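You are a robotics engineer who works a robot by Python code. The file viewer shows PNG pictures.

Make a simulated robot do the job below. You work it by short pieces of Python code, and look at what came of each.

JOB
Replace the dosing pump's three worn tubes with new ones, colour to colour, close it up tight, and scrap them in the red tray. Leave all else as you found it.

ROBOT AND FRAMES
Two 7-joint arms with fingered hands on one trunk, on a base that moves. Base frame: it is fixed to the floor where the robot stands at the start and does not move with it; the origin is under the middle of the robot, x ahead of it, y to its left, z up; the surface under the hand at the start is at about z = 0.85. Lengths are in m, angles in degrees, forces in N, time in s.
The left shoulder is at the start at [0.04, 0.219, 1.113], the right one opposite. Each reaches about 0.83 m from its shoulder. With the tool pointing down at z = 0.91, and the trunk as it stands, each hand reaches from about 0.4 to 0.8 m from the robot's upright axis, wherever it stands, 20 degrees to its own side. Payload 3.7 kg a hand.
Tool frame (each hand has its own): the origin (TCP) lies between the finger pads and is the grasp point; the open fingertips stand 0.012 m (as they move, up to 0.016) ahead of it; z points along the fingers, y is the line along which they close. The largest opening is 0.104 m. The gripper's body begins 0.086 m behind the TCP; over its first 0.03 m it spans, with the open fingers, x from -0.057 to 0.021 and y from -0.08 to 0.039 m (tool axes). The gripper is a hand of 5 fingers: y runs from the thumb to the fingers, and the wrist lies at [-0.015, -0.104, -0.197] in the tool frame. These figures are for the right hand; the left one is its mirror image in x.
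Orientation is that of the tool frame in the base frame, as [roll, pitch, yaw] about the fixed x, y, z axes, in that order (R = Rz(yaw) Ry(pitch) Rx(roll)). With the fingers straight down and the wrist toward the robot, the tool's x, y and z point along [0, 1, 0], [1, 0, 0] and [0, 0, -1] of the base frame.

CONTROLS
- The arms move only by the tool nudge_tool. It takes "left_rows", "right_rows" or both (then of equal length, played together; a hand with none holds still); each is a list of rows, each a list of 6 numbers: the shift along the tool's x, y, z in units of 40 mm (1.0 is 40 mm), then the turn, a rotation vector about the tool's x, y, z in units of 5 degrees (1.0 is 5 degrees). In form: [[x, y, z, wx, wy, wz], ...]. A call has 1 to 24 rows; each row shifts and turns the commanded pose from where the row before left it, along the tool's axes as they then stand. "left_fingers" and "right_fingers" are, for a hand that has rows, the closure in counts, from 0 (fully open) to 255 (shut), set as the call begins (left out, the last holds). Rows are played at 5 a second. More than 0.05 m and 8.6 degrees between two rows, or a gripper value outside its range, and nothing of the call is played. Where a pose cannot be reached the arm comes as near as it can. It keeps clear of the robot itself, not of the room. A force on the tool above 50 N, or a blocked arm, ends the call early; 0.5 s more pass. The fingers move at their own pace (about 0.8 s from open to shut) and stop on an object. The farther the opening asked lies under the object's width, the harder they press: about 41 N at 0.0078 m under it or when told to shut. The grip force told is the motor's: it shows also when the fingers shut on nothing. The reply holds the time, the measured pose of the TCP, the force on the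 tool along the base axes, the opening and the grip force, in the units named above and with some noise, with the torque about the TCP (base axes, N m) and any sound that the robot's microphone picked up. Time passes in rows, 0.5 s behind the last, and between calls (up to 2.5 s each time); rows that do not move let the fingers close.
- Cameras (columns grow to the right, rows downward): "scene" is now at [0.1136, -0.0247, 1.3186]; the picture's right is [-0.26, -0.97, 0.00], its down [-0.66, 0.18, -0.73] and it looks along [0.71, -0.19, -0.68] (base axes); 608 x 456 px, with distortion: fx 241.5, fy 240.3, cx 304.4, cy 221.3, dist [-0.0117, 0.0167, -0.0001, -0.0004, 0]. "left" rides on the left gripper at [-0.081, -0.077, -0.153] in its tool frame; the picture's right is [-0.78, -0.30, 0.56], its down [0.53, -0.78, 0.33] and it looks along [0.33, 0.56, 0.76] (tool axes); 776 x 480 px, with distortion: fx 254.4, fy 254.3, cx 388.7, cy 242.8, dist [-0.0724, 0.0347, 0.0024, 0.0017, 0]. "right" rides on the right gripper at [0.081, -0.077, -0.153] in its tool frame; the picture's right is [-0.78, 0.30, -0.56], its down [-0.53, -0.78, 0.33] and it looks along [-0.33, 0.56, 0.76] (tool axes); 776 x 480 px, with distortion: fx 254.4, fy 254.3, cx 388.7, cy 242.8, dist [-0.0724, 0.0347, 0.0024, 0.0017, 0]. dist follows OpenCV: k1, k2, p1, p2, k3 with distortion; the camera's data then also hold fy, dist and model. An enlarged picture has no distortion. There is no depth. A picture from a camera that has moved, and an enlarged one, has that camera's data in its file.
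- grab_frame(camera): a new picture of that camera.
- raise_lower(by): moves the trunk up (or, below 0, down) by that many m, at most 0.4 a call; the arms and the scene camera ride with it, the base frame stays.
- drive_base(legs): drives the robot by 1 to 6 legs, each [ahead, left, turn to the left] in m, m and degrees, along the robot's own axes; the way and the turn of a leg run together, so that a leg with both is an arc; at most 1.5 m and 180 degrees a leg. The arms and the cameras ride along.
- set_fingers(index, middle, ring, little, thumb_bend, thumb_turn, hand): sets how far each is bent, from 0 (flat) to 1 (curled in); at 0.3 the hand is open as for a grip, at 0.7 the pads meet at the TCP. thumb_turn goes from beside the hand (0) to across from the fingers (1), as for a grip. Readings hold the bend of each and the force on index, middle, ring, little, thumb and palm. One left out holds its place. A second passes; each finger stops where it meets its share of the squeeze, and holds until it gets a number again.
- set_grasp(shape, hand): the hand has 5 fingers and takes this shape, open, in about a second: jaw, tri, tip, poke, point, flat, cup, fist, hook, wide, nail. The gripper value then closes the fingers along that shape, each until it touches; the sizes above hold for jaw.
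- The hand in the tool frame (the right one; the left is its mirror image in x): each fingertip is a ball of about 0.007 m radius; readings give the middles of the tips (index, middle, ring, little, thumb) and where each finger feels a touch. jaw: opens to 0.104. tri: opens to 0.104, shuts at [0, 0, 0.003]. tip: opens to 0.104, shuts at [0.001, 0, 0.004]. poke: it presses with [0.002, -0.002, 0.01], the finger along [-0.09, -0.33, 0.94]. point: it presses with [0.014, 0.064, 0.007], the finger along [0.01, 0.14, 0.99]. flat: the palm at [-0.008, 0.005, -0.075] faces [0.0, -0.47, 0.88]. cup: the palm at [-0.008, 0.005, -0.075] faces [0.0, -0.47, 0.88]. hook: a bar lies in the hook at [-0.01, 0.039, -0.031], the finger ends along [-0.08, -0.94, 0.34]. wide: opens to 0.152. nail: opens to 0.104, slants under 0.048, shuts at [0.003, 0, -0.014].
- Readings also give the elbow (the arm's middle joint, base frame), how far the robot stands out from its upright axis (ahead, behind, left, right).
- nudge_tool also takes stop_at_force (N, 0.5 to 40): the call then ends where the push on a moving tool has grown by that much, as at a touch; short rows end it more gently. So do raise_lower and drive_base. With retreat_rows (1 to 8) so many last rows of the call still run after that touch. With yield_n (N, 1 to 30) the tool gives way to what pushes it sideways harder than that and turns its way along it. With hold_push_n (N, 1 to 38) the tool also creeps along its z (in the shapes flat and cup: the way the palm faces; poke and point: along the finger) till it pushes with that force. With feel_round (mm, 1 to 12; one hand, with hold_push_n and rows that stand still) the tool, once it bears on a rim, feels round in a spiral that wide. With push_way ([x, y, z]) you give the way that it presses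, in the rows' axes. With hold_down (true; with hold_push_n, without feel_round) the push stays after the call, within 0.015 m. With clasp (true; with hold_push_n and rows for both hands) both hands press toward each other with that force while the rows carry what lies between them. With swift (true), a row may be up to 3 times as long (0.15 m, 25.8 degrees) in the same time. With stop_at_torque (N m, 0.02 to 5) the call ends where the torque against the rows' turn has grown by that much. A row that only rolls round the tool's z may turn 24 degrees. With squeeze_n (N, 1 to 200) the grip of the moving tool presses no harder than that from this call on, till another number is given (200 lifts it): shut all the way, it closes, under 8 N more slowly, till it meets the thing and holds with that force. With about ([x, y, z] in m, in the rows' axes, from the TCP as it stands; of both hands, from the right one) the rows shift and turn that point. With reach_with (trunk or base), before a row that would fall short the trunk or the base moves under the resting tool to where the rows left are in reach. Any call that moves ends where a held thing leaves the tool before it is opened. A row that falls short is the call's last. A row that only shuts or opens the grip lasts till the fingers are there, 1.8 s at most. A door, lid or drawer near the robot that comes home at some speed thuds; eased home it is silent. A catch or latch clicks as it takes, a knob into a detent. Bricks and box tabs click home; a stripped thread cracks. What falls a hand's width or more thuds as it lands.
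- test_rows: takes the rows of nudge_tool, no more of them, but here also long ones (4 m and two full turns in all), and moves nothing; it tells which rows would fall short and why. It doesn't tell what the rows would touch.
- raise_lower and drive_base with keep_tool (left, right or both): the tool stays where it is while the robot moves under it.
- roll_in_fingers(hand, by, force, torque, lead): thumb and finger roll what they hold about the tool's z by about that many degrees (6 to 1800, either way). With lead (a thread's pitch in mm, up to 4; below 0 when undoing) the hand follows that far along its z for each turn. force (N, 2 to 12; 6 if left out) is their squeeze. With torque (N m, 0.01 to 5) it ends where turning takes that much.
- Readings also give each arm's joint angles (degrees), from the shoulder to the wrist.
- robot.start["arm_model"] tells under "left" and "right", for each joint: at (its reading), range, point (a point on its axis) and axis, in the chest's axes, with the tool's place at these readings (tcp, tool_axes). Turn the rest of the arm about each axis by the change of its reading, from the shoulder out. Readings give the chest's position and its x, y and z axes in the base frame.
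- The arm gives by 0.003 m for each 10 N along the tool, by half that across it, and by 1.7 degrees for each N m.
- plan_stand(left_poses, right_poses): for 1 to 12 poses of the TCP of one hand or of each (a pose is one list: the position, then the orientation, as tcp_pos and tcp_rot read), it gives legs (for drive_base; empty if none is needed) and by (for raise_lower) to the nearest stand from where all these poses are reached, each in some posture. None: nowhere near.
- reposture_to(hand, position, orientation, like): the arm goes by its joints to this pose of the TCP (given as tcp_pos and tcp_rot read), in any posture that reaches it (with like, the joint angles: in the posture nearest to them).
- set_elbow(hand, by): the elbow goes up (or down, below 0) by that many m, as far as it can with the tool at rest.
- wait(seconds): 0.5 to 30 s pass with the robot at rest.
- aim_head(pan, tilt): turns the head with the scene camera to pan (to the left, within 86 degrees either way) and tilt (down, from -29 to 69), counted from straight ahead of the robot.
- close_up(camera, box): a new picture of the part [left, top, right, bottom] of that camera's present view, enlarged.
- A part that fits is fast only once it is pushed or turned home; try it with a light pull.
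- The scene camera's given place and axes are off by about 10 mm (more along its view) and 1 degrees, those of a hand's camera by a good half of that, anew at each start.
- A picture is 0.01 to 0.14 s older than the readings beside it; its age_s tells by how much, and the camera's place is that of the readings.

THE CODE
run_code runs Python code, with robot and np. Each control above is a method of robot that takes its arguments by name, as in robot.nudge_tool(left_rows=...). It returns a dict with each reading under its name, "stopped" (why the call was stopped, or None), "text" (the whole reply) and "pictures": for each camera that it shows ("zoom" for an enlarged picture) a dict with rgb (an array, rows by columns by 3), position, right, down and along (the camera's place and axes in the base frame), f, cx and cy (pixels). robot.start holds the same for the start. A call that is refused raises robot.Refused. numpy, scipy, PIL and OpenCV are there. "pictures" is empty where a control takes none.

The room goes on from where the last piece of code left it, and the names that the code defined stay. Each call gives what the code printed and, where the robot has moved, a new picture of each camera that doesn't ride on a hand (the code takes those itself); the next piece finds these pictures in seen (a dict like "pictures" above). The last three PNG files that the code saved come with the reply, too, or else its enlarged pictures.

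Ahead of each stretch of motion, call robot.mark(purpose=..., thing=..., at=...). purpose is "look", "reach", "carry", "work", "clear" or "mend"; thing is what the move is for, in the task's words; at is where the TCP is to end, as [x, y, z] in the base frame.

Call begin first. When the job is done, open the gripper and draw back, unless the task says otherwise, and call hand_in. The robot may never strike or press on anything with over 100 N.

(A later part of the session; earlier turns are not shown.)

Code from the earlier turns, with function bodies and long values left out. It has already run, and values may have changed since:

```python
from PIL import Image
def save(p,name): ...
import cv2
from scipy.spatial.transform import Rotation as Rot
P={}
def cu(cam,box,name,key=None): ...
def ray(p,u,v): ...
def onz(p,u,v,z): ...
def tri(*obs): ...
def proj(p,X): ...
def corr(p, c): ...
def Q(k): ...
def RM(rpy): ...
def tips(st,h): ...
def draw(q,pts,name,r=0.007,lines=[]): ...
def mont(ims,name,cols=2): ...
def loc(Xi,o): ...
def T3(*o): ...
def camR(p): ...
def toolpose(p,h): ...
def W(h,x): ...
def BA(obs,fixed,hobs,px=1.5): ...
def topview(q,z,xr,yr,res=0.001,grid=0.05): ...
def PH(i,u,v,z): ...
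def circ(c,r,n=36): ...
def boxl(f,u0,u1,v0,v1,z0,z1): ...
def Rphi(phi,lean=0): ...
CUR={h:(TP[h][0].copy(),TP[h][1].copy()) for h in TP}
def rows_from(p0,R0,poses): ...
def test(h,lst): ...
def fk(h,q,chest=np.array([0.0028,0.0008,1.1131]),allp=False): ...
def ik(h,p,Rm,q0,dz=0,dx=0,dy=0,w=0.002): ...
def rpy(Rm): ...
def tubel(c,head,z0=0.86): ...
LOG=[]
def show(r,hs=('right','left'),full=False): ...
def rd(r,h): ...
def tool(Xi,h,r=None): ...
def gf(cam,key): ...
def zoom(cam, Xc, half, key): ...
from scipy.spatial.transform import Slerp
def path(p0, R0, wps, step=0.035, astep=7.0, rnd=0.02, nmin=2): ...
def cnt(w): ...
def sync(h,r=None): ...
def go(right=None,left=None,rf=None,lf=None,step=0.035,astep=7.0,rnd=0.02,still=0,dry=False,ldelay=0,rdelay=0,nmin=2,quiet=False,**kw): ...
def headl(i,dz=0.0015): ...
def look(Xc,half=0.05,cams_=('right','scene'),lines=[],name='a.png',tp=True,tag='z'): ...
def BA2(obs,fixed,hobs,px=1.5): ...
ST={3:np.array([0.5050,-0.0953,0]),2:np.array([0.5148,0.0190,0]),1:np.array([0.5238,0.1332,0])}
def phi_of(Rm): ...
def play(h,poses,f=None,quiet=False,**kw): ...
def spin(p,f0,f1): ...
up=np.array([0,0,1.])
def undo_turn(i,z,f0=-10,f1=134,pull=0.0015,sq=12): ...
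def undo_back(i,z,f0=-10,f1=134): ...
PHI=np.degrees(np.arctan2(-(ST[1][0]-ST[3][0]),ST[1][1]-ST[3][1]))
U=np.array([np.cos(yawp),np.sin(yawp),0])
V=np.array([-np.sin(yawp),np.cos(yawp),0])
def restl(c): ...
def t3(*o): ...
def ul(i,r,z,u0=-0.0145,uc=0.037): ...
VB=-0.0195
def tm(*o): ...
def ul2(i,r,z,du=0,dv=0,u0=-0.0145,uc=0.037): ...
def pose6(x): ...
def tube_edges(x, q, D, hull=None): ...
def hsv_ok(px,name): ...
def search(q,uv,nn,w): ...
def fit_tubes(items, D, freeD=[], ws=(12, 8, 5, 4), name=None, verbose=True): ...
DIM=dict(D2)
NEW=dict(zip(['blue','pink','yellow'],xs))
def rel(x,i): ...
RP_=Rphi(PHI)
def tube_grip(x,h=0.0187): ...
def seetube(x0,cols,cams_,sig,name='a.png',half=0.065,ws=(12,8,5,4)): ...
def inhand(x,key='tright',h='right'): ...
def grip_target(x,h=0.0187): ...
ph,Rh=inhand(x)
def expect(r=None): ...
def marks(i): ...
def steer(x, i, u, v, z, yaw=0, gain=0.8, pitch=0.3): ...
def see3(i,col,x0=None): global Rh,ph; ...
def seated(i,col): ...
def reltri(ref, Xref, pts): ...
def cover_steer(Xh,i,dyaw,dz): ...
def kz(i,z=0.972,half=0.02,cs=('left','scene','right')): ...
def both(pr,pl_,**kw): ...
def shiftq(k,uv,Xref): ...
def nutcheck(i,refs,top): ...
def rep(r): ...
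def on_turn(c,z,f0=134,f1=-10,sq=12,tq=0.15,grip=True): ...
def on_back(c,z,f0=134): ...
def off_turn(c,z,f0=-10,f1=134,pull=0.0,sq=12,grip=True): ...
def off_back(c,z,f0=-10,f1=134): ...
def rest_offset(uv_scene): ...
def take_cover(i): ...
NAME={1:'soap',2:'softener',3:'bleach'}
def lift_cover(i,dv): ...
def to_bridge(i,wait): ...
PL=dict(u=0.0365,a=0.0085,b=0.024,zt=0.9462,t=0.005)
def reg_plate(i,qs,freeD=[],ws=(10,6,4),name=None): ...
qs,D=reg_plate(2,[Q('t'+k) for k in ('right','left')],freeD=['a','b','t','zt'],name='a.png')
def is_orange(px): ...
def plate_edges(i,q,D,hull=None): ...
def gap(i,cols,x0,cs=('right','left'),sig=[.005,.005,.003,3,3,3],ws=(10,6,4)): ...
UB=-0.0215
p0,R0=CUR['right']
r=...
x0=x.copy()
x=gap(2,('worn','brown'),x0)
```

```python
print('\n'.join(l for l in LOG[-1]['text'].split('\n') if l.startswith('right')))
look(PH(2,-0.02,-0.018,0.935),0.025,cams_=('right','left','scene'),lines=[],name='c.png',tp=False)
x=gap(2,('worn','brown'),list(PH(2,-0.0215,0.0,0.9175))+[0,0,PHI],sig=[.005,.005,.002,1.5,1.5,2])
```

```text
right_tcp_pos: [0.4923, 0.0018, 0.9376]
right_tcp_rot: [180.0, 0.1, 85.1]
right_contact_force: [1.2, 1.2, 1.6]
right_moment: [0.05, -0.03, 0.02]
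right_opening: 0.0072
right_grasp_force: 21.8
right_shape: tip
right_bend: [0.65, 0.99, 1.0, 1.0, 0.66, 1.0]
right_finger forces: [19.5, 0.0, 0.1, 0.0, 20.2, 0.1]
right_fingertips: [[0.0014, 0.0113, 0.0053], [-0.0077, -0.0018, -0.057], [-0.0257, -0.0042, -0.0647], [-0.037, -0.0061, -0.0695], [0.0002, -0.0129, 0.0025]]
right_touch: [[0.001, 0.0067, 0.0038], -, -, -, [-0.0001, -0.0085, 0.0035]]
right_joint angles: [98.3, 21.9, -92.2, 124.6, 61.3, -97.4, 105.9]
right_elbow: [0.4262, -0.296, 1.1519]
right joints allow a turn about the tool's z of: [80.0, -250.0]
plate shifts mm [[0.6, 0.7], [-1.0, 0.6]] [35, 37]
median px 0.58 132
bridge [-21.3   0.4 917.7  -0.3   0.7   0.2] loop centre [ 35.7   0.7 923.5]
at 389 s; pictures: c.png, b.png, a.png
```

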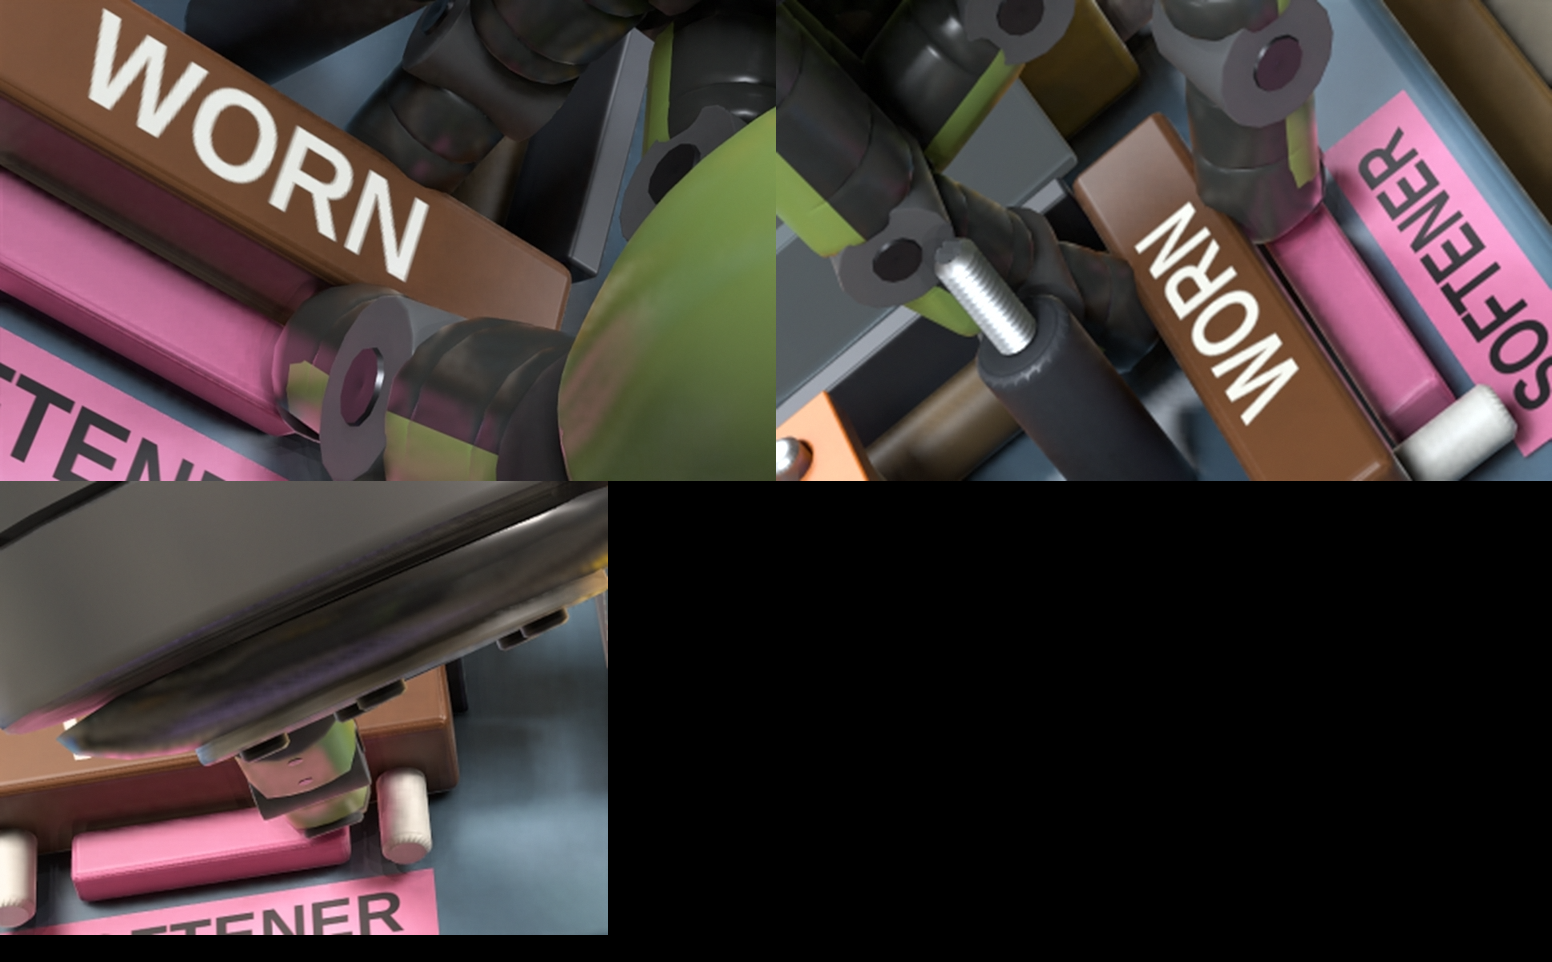

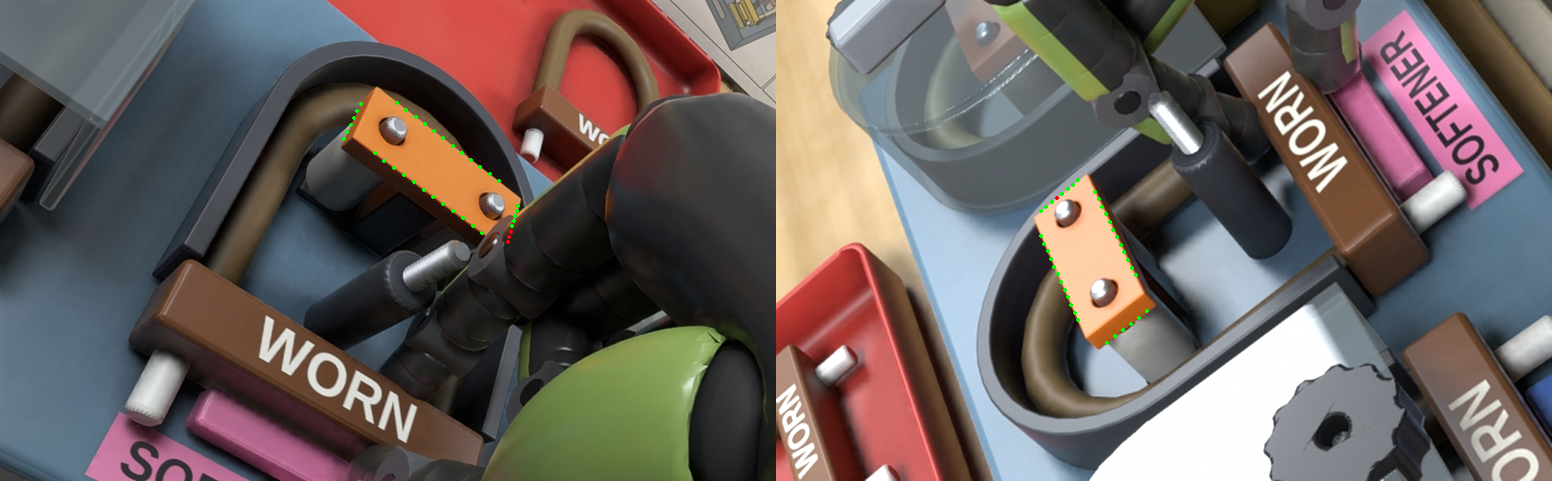

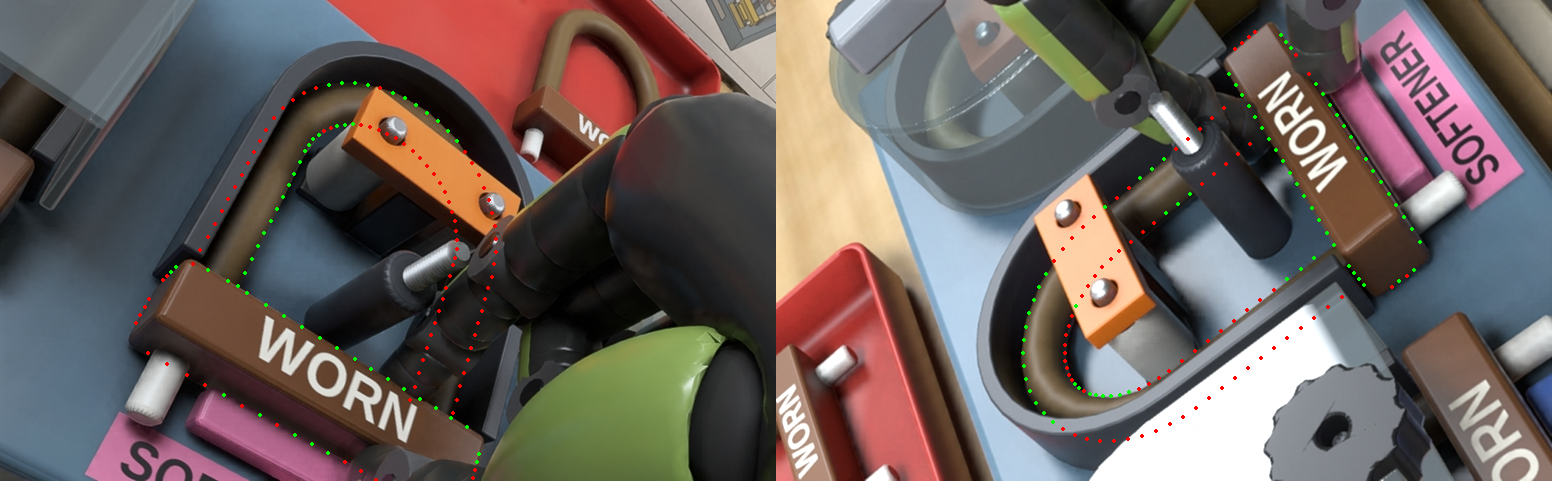

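```python
p0,R0=CUR['right']
r=play('right',[(p0+U*a+up*z,R0) for a,z in [(0.0003,0.002),(0.0008,0.004),(0.0012,0.007),(0.0012,0.009),(0.0012,0.009),(0.0012,0.009)]],stop_at_force=8);print(r.get('right_mean force'))
x0=x.copy();x0[:3]+=rd(r,'right')[0]-p0
x=gap(2,('worn','brown'),x0)
```

```text
t 390.0 stopped: None
  right [0.4925, 0.0015, 0.9469] [180.0, 0.2, 85.2] F [-0.3, -0.4, -0.3] M [-0.01, -0.01, 0.01] open 0.0069 grip 22.3 [22.3, 0.1, 0.1, 0.1, 22.3, 0.1]
  > right joints allow a turn about the tool's z of: [110.0, -250.0]
[-0.02, -0.21, -0.2]
plate shifts mm [[0.2, 0.9], [-1.1, 0.4]] [38, 37]
median px 0.59 162
bridge [-20.7  -0.7 925.3  -2.8   1.3  -0.1] loop centre [ 36.4  -0.5 930.5]
at 390 s; pictures: scene, b.png, a.png
```

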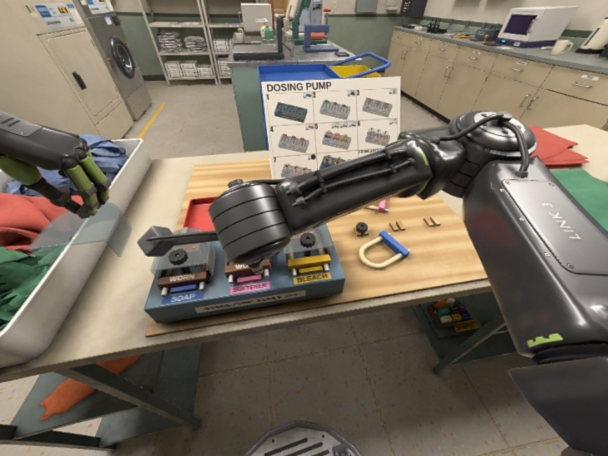

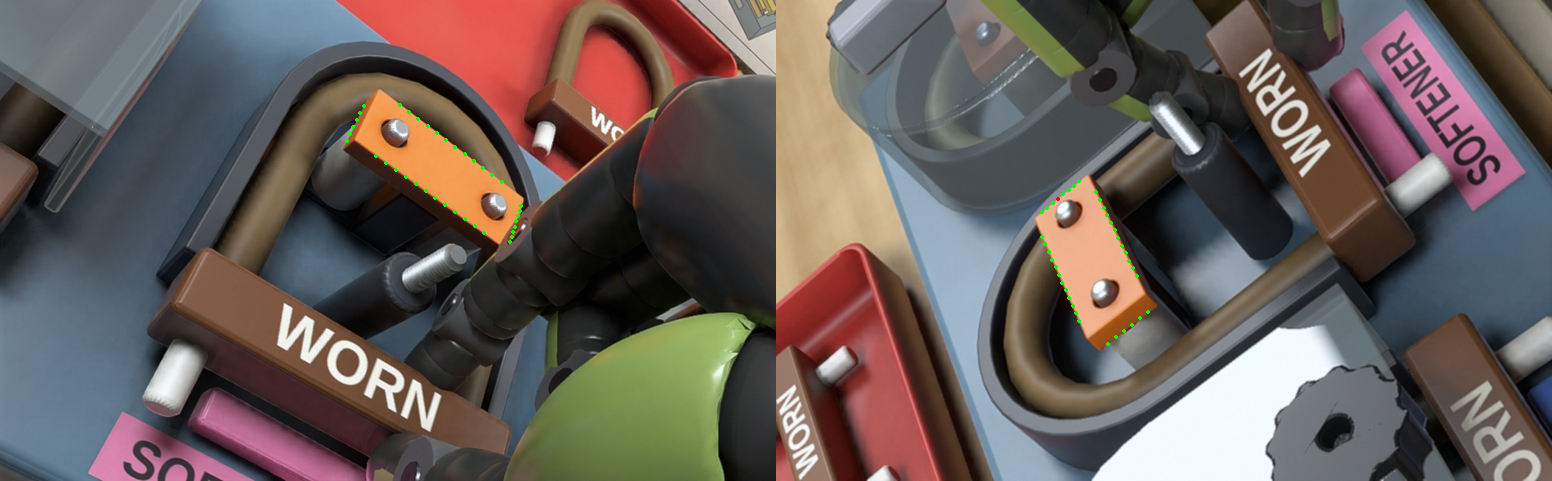

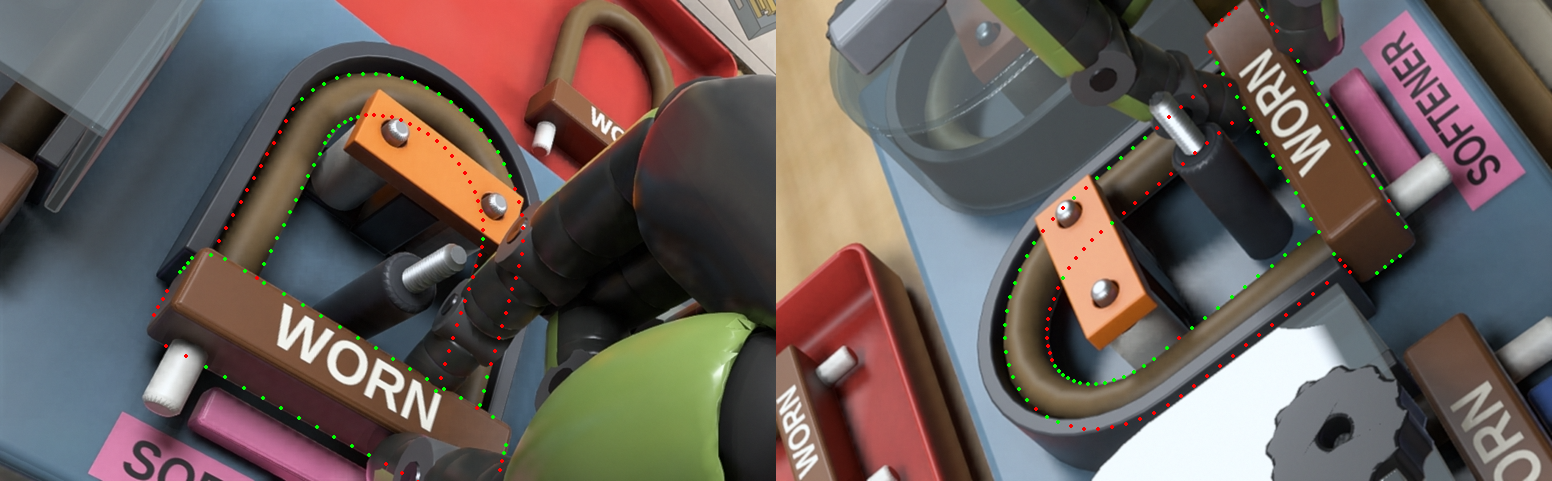

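```python
p0,R0=CUR['right'];R1=Rot.from_rotvec(U*np.radians(1.2)).as_matrix()@R0
r=play('right',[(p0+U*a+V*0.0006+up*z,R1) for a,z in [(0.001,0.002),(0.0014,0.005),(0.0016,0.008),(0.002,0.011),(0.003,0.014),(0.0035,0.017),(0.0035,0.020),(0.0035,0.023)]],stop_at_force=6)
for c in ('right','left'): zoom(c,PH(2,0.038,0,0.95),0.04,'m'+c)
mont([Image.fromarray(P['m'+k]['rgb']) for k in ('right','left')],'c.png')
```

```text
t 392.1 stopped: None
  right [0.4975, 0.0026, 0.9688] [180.0, -1.2, 85.2] F [0.1, 0.1, -1.3] M [-0.07, 0.02, -0.02] open 0.0065 grip 21.8 [22.2, 0.0, 0.0, 0.0, 22.1, 0.0]
  > right joints allow a turn about the tool's z of: [120.0, -250.0]
at 392 s; pictures: scene, c.png
```

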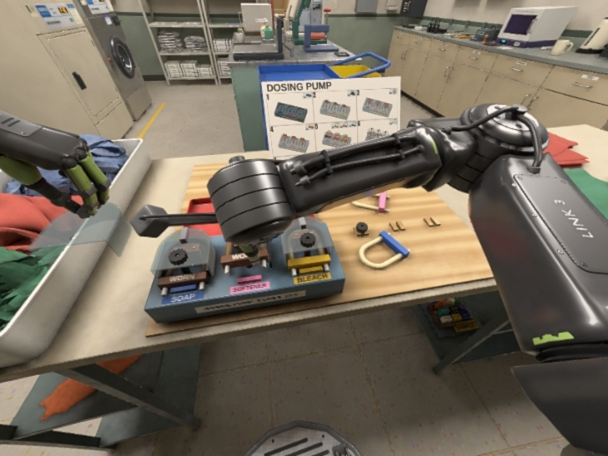

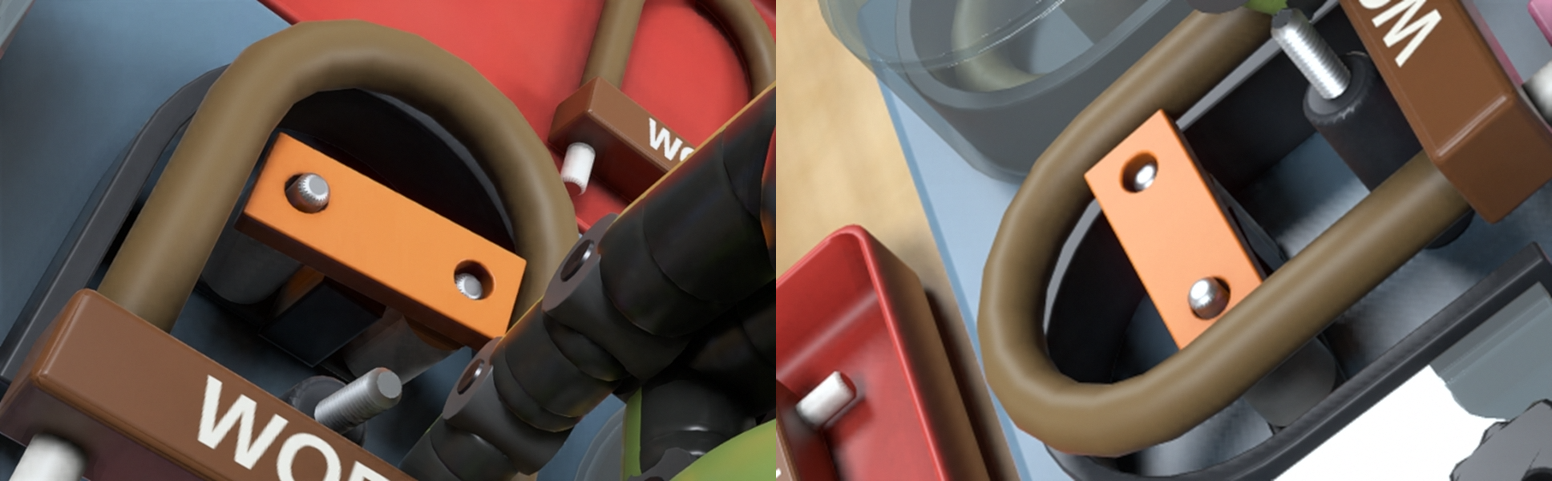

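```python
x0=x.copy();x0[:3]+=rd(r,'right')[0]-p0;x0[3]+=1.2
x=seetube(x0,('worn','brown'),('right','left'),[.005,.005,.003,3,3,3],half=0.06);p,Rm=pose6(x)
print(rel(x,2),loc(p+Rm@[DIM['Lc'],0,DIM['h']],ST[2])*1000)
o3=ST[2]
print('FR',tm(('right',508,340),('left',1164-776,109)),'BR',tm(('right',526,261),('left',1085-776,175)),'holeR',tm(('right',474,280),('left',1139-776,172)),'holeL',tm(('right',306,192),('left',1208-776,299)),'stud',tm(('right',387,386),('left',1287-776,20)))
```

```text
median px 1.09 197
[-16.4   0.8 947.7  -1.4   0.9   1. ] [ 40.6246   1.9378 953.2434]
FR (array([ 27.6, -21.4, 957.6]), [1.8, 1.8]) BR (array([ 44.7, -20.6, 957.4]), [0.9, 0.9]) holeR (array([ 36. , -13.3, 956.2]), [0.9, 0.9]) holeL (array([ 35.7,  17.5, 951.2]), [0.8, 0.8]) stud (array([ -0.3,   1. , 971.9]), [1.3, 1.3])
at 392 s; pictures: a.png
```

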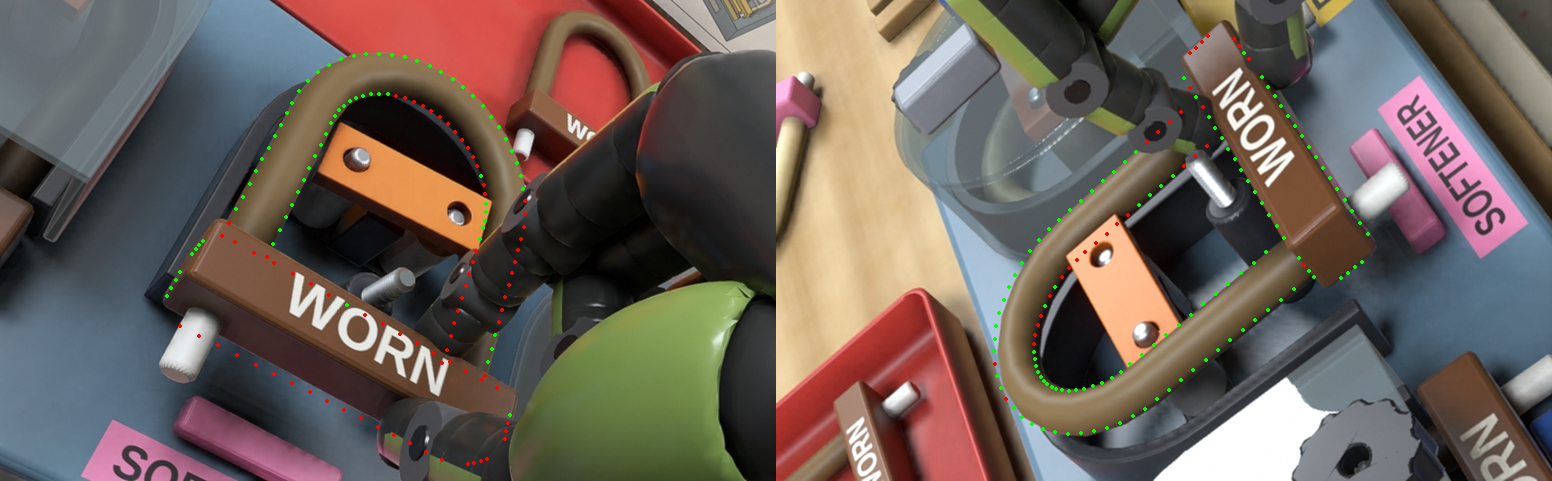

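```python
robot.mark(purpose='mend',thing='rotor plate of the softener head',at=[float(a) for a in CUR['right'][0]])
p0,R0=CUR['right'];R1=Rot.from_euler('z',-0.6,degrees=True).as_matrix()@R0
r=play('right',[(p0-V*0.0007,R1),(p0-V*0.0013,R1),(p0-V*0.0013,R1)],stop_at_force=4)
for c in ('right','left'): zoom(c,PH(2,0.038,0,0.95),0.04,'m'+c)
mont([Image.fromarray(P['m'+k]['rgb']) for k in ('right','left')],'c.png')
```

```text
t 392.8 stopped: None
  right [0.4965, 0.0022, 0.9689] [-179.9, -1.1, 84.7] F [0.3, 0.2, -0.5] M [0.01, 0.02, 0.03] open 0.0065 grip 22.1 [22.2, 0.1, 0.1, 0.0, 22.2, 0.0]
  > right joints allow a turn about the tool's z of: [120.0, -250.0]
at 393 s; pictures: scene, c.png
```

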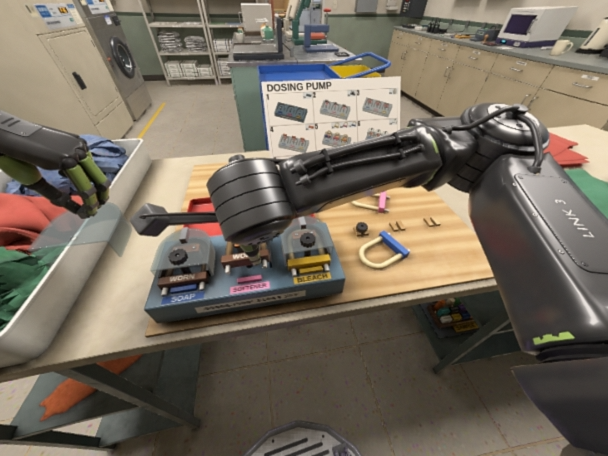

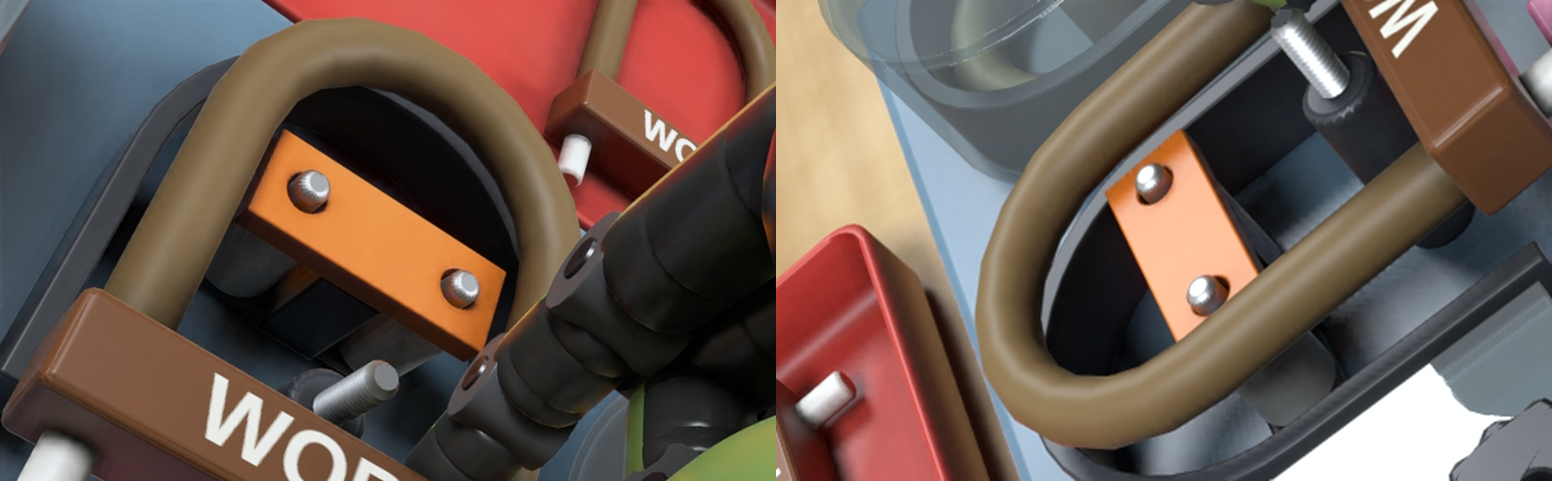

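```python
def scrap(vc,i):
    p0,R0=CUR['right'];robot.mark(purpose='carry',thing='worn %s tube'%NAME[i],at=[float(a) for a in PH(3,0.172,vc+VB,0.882)])
    wr=[(np.r_[p0[:2],1.008],RP_),(PH(3,0.15,vc+VB,1.008),RP_),(PH(3,0.172,vc+VB,0.96),RP_),(PH(3,0.172,vc+VB,0.897),RP_)]
    go(right=wr,dry=True,rnd=0.015)
    r=go(right=wr,rnd=0.015)
    sync('right')
    return go(right=[(PH(3,0.173,vc+VB,0.878),RP_)],step=0.005,stop_at_force=2.5)
r=scrap(0.115,2)
look(PH(3,0.17,0.115,0.89),0.11,cams_=('right','left'),name='a.png')
zoom('left',PH(2,0.03,0,0.94),0.04,'mleft');save(P['mleft'],'b.png')
```

```text
11 rows: ['every row is in reach']
t 395.4 stopped: None
  right [0.6839, -0.0131, 0.8957] [-179.9, -0.2, 85.5] F [0.0, -0.1, -0.2] M [0.01, 0.01, 0.01] open 0.0065 grip 22.0 [22.1, 0.0, 0.0, 0.1, 22.1, 0.0]
  > right joints allow a turn about the tool's z of: [80.0, -110.0]
   err right [-0.4  1.1 -1.3] [0.2 0.1 0.2]
t 396.9 stopped: stopped in row 5 (right hand): the force on the tool changed by as much as was asked; the commanded pose now lies on the row's line, as far along as the tool got
  right [0.6857, -0.0147, 0.8824] [179.9, -0.3, 85.5] F [-0.7, -1.2, 0.8] M [0.04, -0.04, -0.01] open 0.0065 grip 21.4 [22.2, 0.0, 0.0, 0.1, 22.3, 0.0]
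  > right joints allow a turn about the tool's z of: [80.0, -110.0]
  > stopped in row 5 (right hand): the force on the tool changed by as much as was asked; the commanded pose now lies on the row's line, as far along as the tool got
   err right [ 0.5 -0.4  4.4] [ 0.3 -0.1  0.2]
at 397 s; pictures: scene, a.png, b.png
```

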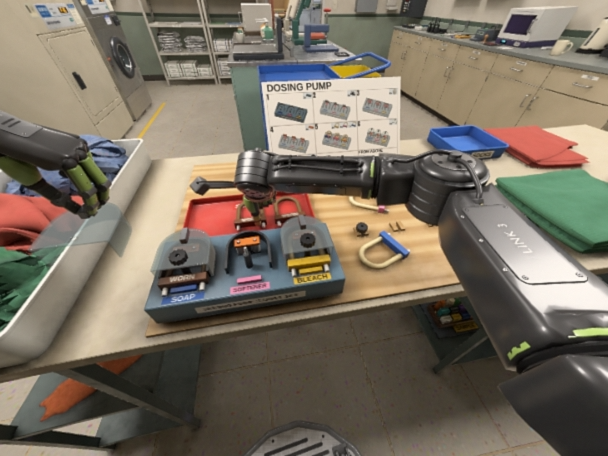

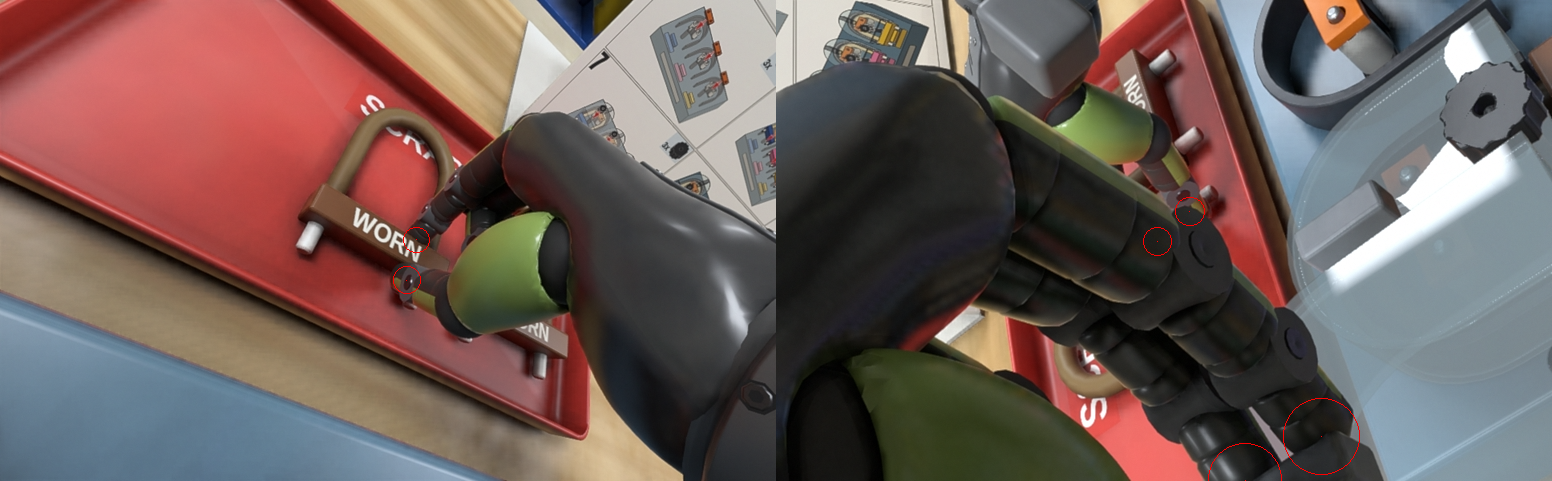

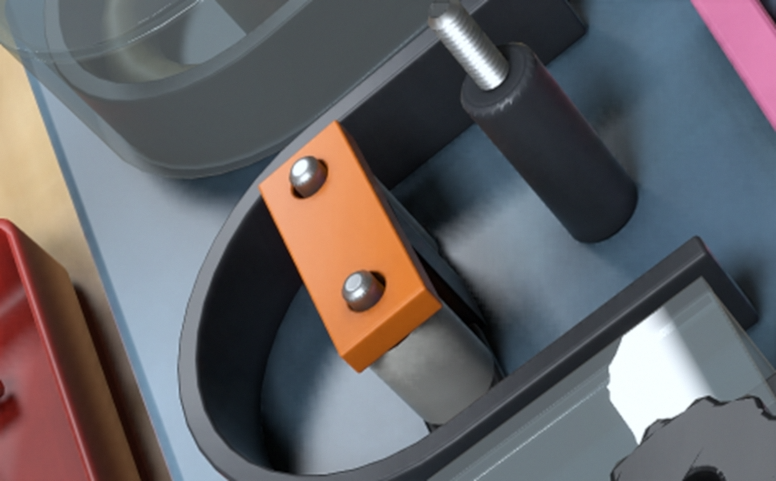

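```python
def to_new(col,via):
    pg,Rg=tube_grip(NEW[col]);p0,R0=CUR['right']
    robot.mark(purpose='reach',thing='new %s tube'%col,at=[float(a) for a in pg])
    wr=[(p0+up*0.07,R0)]+via+[(pg+up*0.08,Rphi(NEW[col][5]-3)),(pg+up*0.035,Rg)]
    go(right=wr,dry=True,rdelay=1,rnd=0.025)
    r=go(right=wr,rdelay=1,rf=cnt(0.027),rnd=0.025,still=1)
    x=seetube(NEW[col],('cream',col),('right',),[.005,.005,.002,.5,.5,3],ws=(16,12,8,5,4));print(x,NEW[col]);return x
x=to_new('pink',[]);pg,Rg=grip_target(x);print(pg,LOG[-1]['right_joint angles'])
```

```text
17 rows: ['every row is in reach']
t 402.0 stopped: None
  right [0.6926, -0.3773, 0.9171] [-179.8, -0.1, 146.8] F [-0.1, -0.3, 0.7] M [0.02, 0.03, 0.02] open 0.0285 grip 0.1 [0.0, 0.0, 0.0, 0.0, 0.0, 0.1]
  > right joints allow a turn about the tool's z of: [170.0, -10.0]
   err right [-0.8 -0.2  2.6] [-0.1  0.2 -0.4]
median px 0.42 115
[ 0.6819 -0.3678  0.8609  0.6423  0.626  57.5536] [ 0.677  -0.3666  0.8625  0.4516  0.512  57.2292]
grip z by camera 0.8803266996195317
[ 0.6979 -0.3794  0.8803] [84.0, 46.9, -72.1, 40.5, 110.3, -79.7, -66.0]
at 402 s; pictures: scene, a.png
```

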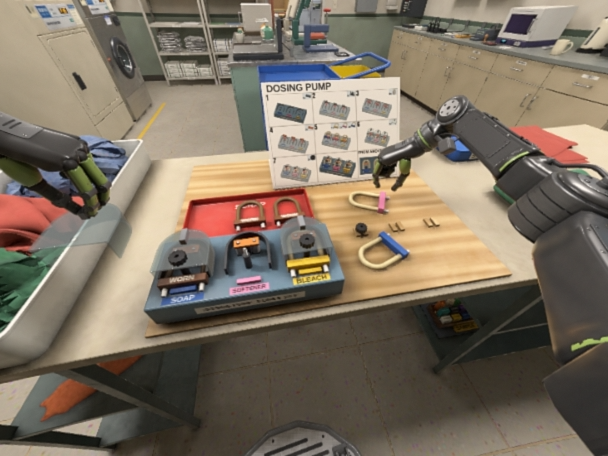

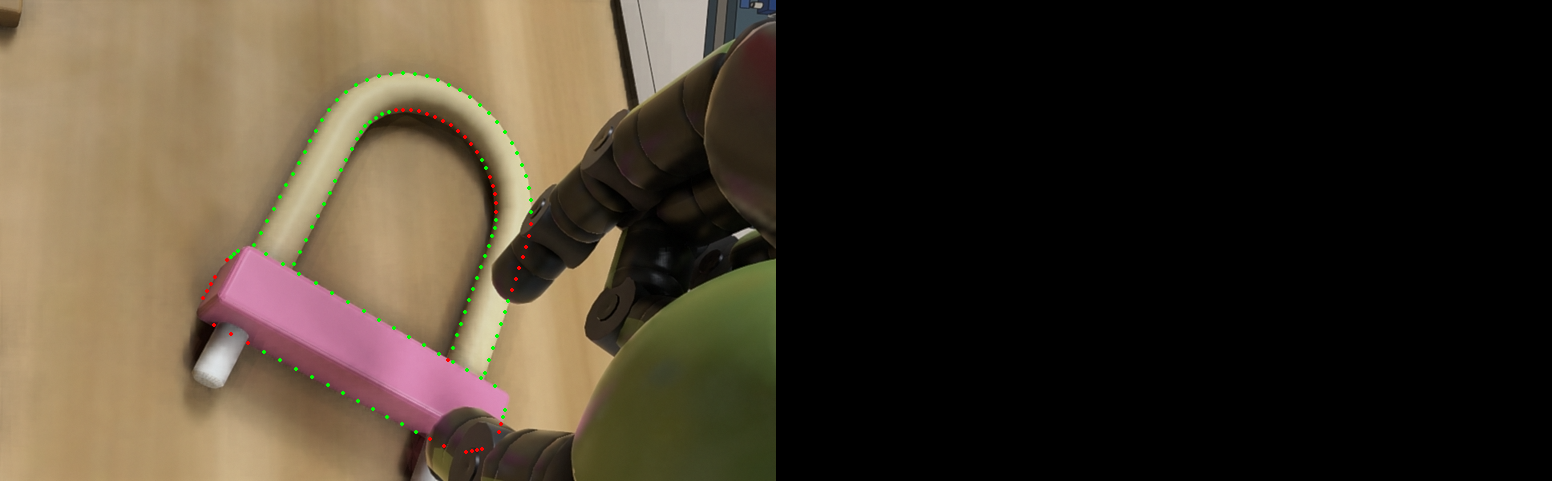

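```python
def pick_new(col,x,pg,Rg):
    global ph,Rh
    sync('right')
    r=go(right=[(pg,Rg)],step=0.012,still=1)
    r=play('right',[CUR['right']]*5,255,squeeze_n=22);print(r['right_fingertips'])
    x=seetube(x,('cream',col),('right',),[.005,.005,.002,2,2,3]);ph,Rh=inhand(x);print(x,ph,Rot.from_matrix(Rphi(0)@Rh).as_euler('xyz',degrees=True));return x
x=pick_new('pink',x,pg,Rg)
```

```text
t 403.2 stopped: None
  right [0.6977, -0.3777, 0.8808] [-179.8, 0.1, 147.8] F [-0.6, 0.6, 0.4] M [0.0, 0.01, -0.01] open 0.0285 grip 0.1 [0.0, 0.0, 0.0, 0.0, 0.0, 0.0]
  > right joints allow a turn about the tool's z of: [170.0, -10.0]
   err right [-0.2  1.7  0.5] [-0.2  0.   0.2]
t 405.5 stopped: None
  right [0.6977, -0.3782, 0.8812] [-179.8, 0.2, 147.8] F [-0.1, 0.2, -0.4] M [-0.02, -0.01, -0.01] open 0.0105 grip 22.1 [21.3, 0.1, 0.0, 0.1, 21.3, 0.0]
  > right joints allow a turn about the tool's z of: [170.0, -10.0]
[[0.0015, 0.0112, 0.0035], [-0.0094, -0.0017, -0.0584], [-0.0251, -0.0061, -0.0653], [-0.0373, -0.0067, -0.0699], [-0.0007, -0.0128, 0.0023]]
median px 0.45 93
[ 0.6812 -0.3701  0.8614  0.1669  0.9545 61.2403] [ 0.0189 -0.0013  0.019 ] [0.3395 0.6801 3.3404]
at 406 s; pictures: scene, a.png
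```

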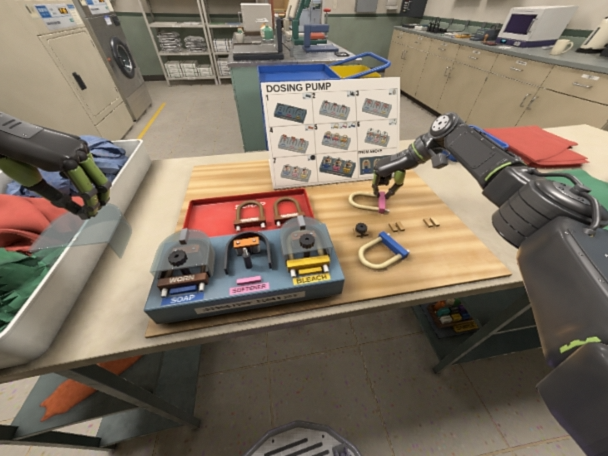

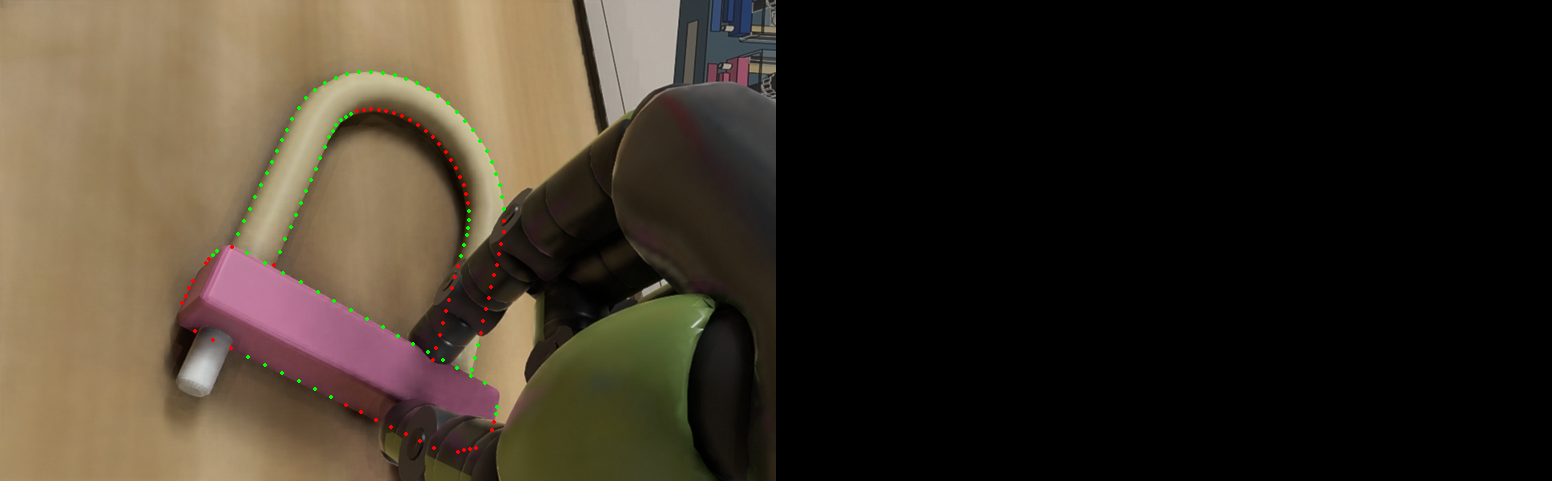

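```python
def hand_for(i,u,v,z,pitch=0.5):
    Rt=Rot.from_euler('xyz',[0,pitch,PHI],degrees=True).as_matrix();Rm=Rt@Rh.T
    return PH(i,u,v,z)-Rm@ph,Rm
def bring(i,col,via):
    p0,R0=CUR['right'];hov,Rv=hand_for(i,-0.0185,0,0.960)
    robot.mark(purpose='carry',thing='new %s tube'%col,at=[float(a) for a in hand_for(i,-0.021,0,0.9175)[0]])
    wr=[(p0+up*0.07,R0)]+via+[(hov+up*0.035,Rv),(hov,Rv)]
    pl=go(right=wr,dry=True,rnd=0.012);print(np.array([loc(p,ST[i]) for p,_ in pl['right']])[-5:])
    return go(right=wr,rnd=0.012,still=1)
def held(i,col,ws=(10,6,4)):
    global ph,Rh
    x1=seetube(expect(),('cream',col),('right',),[.005,.005,.003,4,3,3],half=0.06,name=None);ph,Rh=inhand(x1)
    return gap(i,('cream',col),x1,ws=ws)
r=bring(2,'pink',[(np.array([0.60,-0.25,1.015]),Rphi(38)),(PH(2,-0.015,-0.07,1.015),Rphi(PHI+2))])
x=held(2,'pink')
```

```text
18 rows: ['every row is in reach']
[[-0.0063 -0.0836  1.015 ]
 [-0.0161 -0.0526  1.0147]
 [-0.0182 -0.0214  1.0119]
 [-0.0183 -0.0188  0.9909]
 [-0.0183 -0.0188  0.9792]]
t 410.0 stopped: None
  right [0.4922, 0.0036, 0.9769] [-180.0, 0.5, 82.3] F [-0.8, 0.7, -0.2] M [0.0, -0.01, 0.01] open 0.0105 grip 22.0 [20.5, 0.0, 0.0, 0.1, 20.5, 0.1]
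  > right joints allow a turn about the tool's z of: [110.0, -250.0]
   err right [-2.8  1.9 -2.3] [-0.1  0.2  0.3]
median px 0.57 107
plate shifts mm [[1.5, 2.1], [-0.7, 0.5]] [32, 23]
median px 0.9 232
bridge [-19.5   2.5 954.6  -1.5   1.2  -5.4] loop centre [ 37.3  -2.7 959.8]
at 410 s; pictures: scene, b.png, a.png
```

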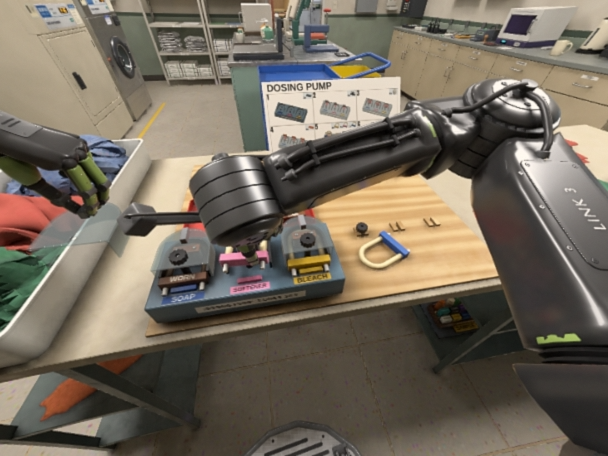

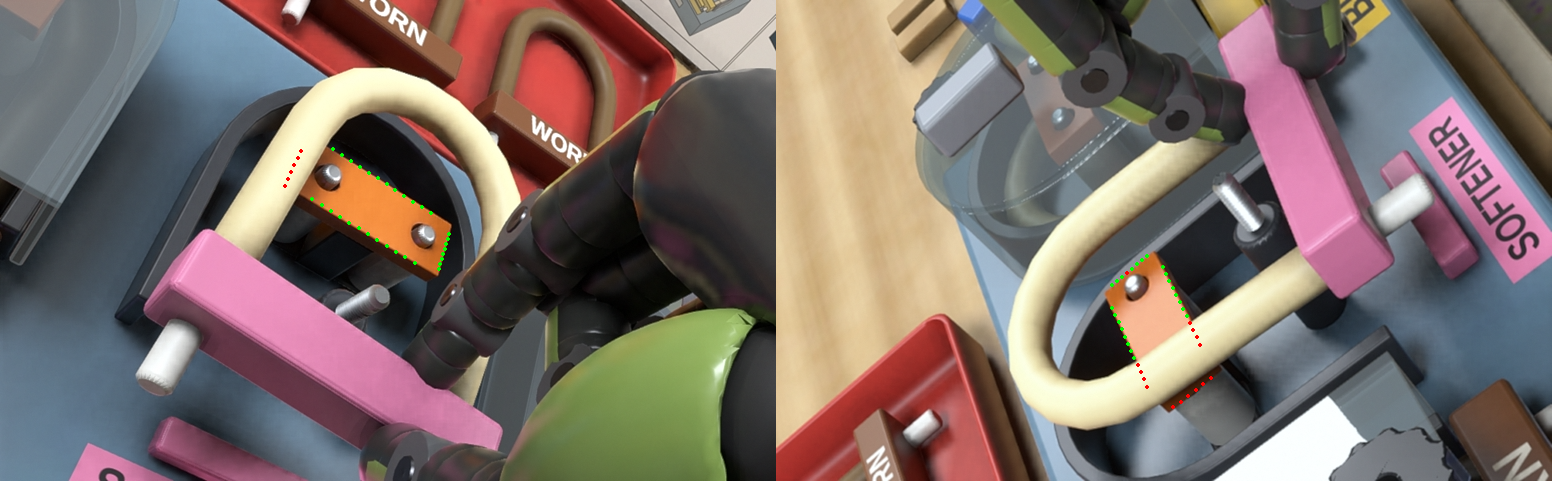

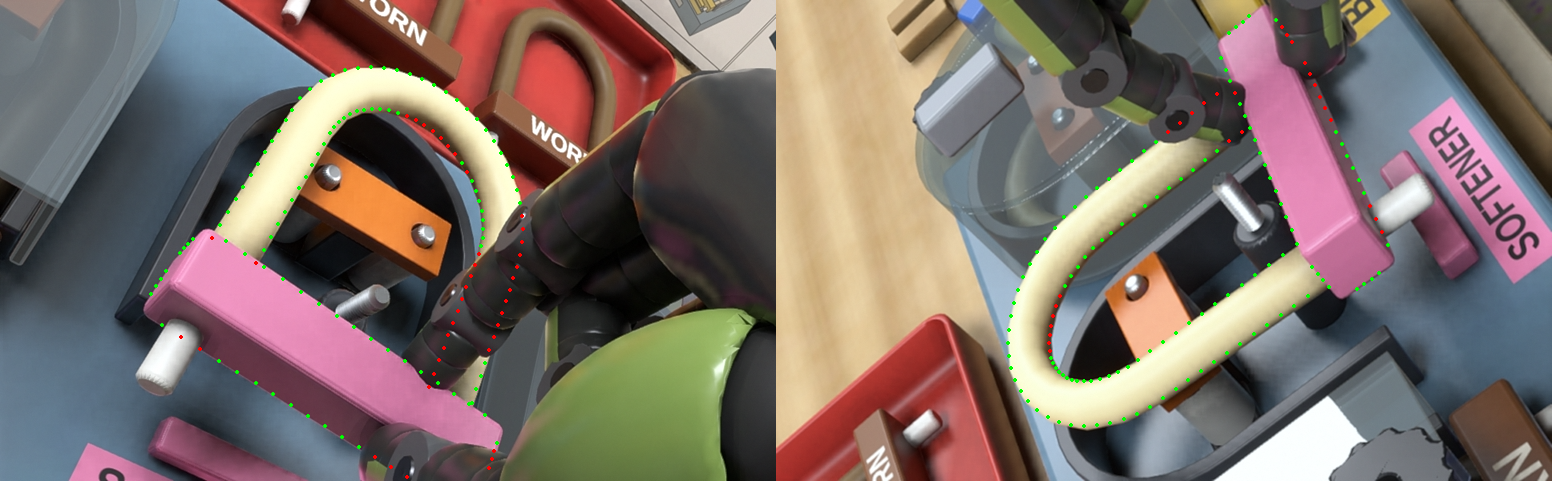

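```python
def glide(pt,Rt,n=3,still=1,**kw):
    p0,R0=CUR['right'];sl=Slerp([0,1],Rot.from_matrix([R0,Rt]));ps=[]
    for k in range(1,n+1):
        t=k/n;a=min(1,1.5*t);ps.append((np.r_[p0[:2]+(pt-p0)[:2]*a,p0[2]+(pt-p0)[2]*t],sl(a).as_matrix()))
    r=play('right',ps+[ps[-1]]*still,**kw);print(r.get('right_mean force'));return r
pt,Rt=steer(x,2,-0.0178,0.0,0.9505,gain=0.95,pitch=0.5)
r=glide(pt,Rt,n=4,still=2,stop_at_force=2.5)
x=held(2,'pink')
```

```text
t 412.3 stopped: None
  right [0.4968, -0.001, 0.9727] [178.8, -0.9, 87.2] F [0.6, 0.2, -0.7] M [-0.02, 0.03, 0.0] open 0.0105 grip 22.1 [20.7, 0.1, 0.1, 0.1, 20.8, 0.1]
  > right joints allow a turn about the tool's z of: [120.0, -250.0]
[0.04, -0.06, -0.45]
median px 0.48 104
plate shifts mm [[0.7, 1.3], [-0.9, 0.5]] [37, 25]
median px 0.57 236
bridge [-17.2  -0.8 952.1  -0.2   0.1   0.2] loop centre [ 39.8  -0.6 958.5]
at 412 s; pictures: scene, b.png, a.png
```

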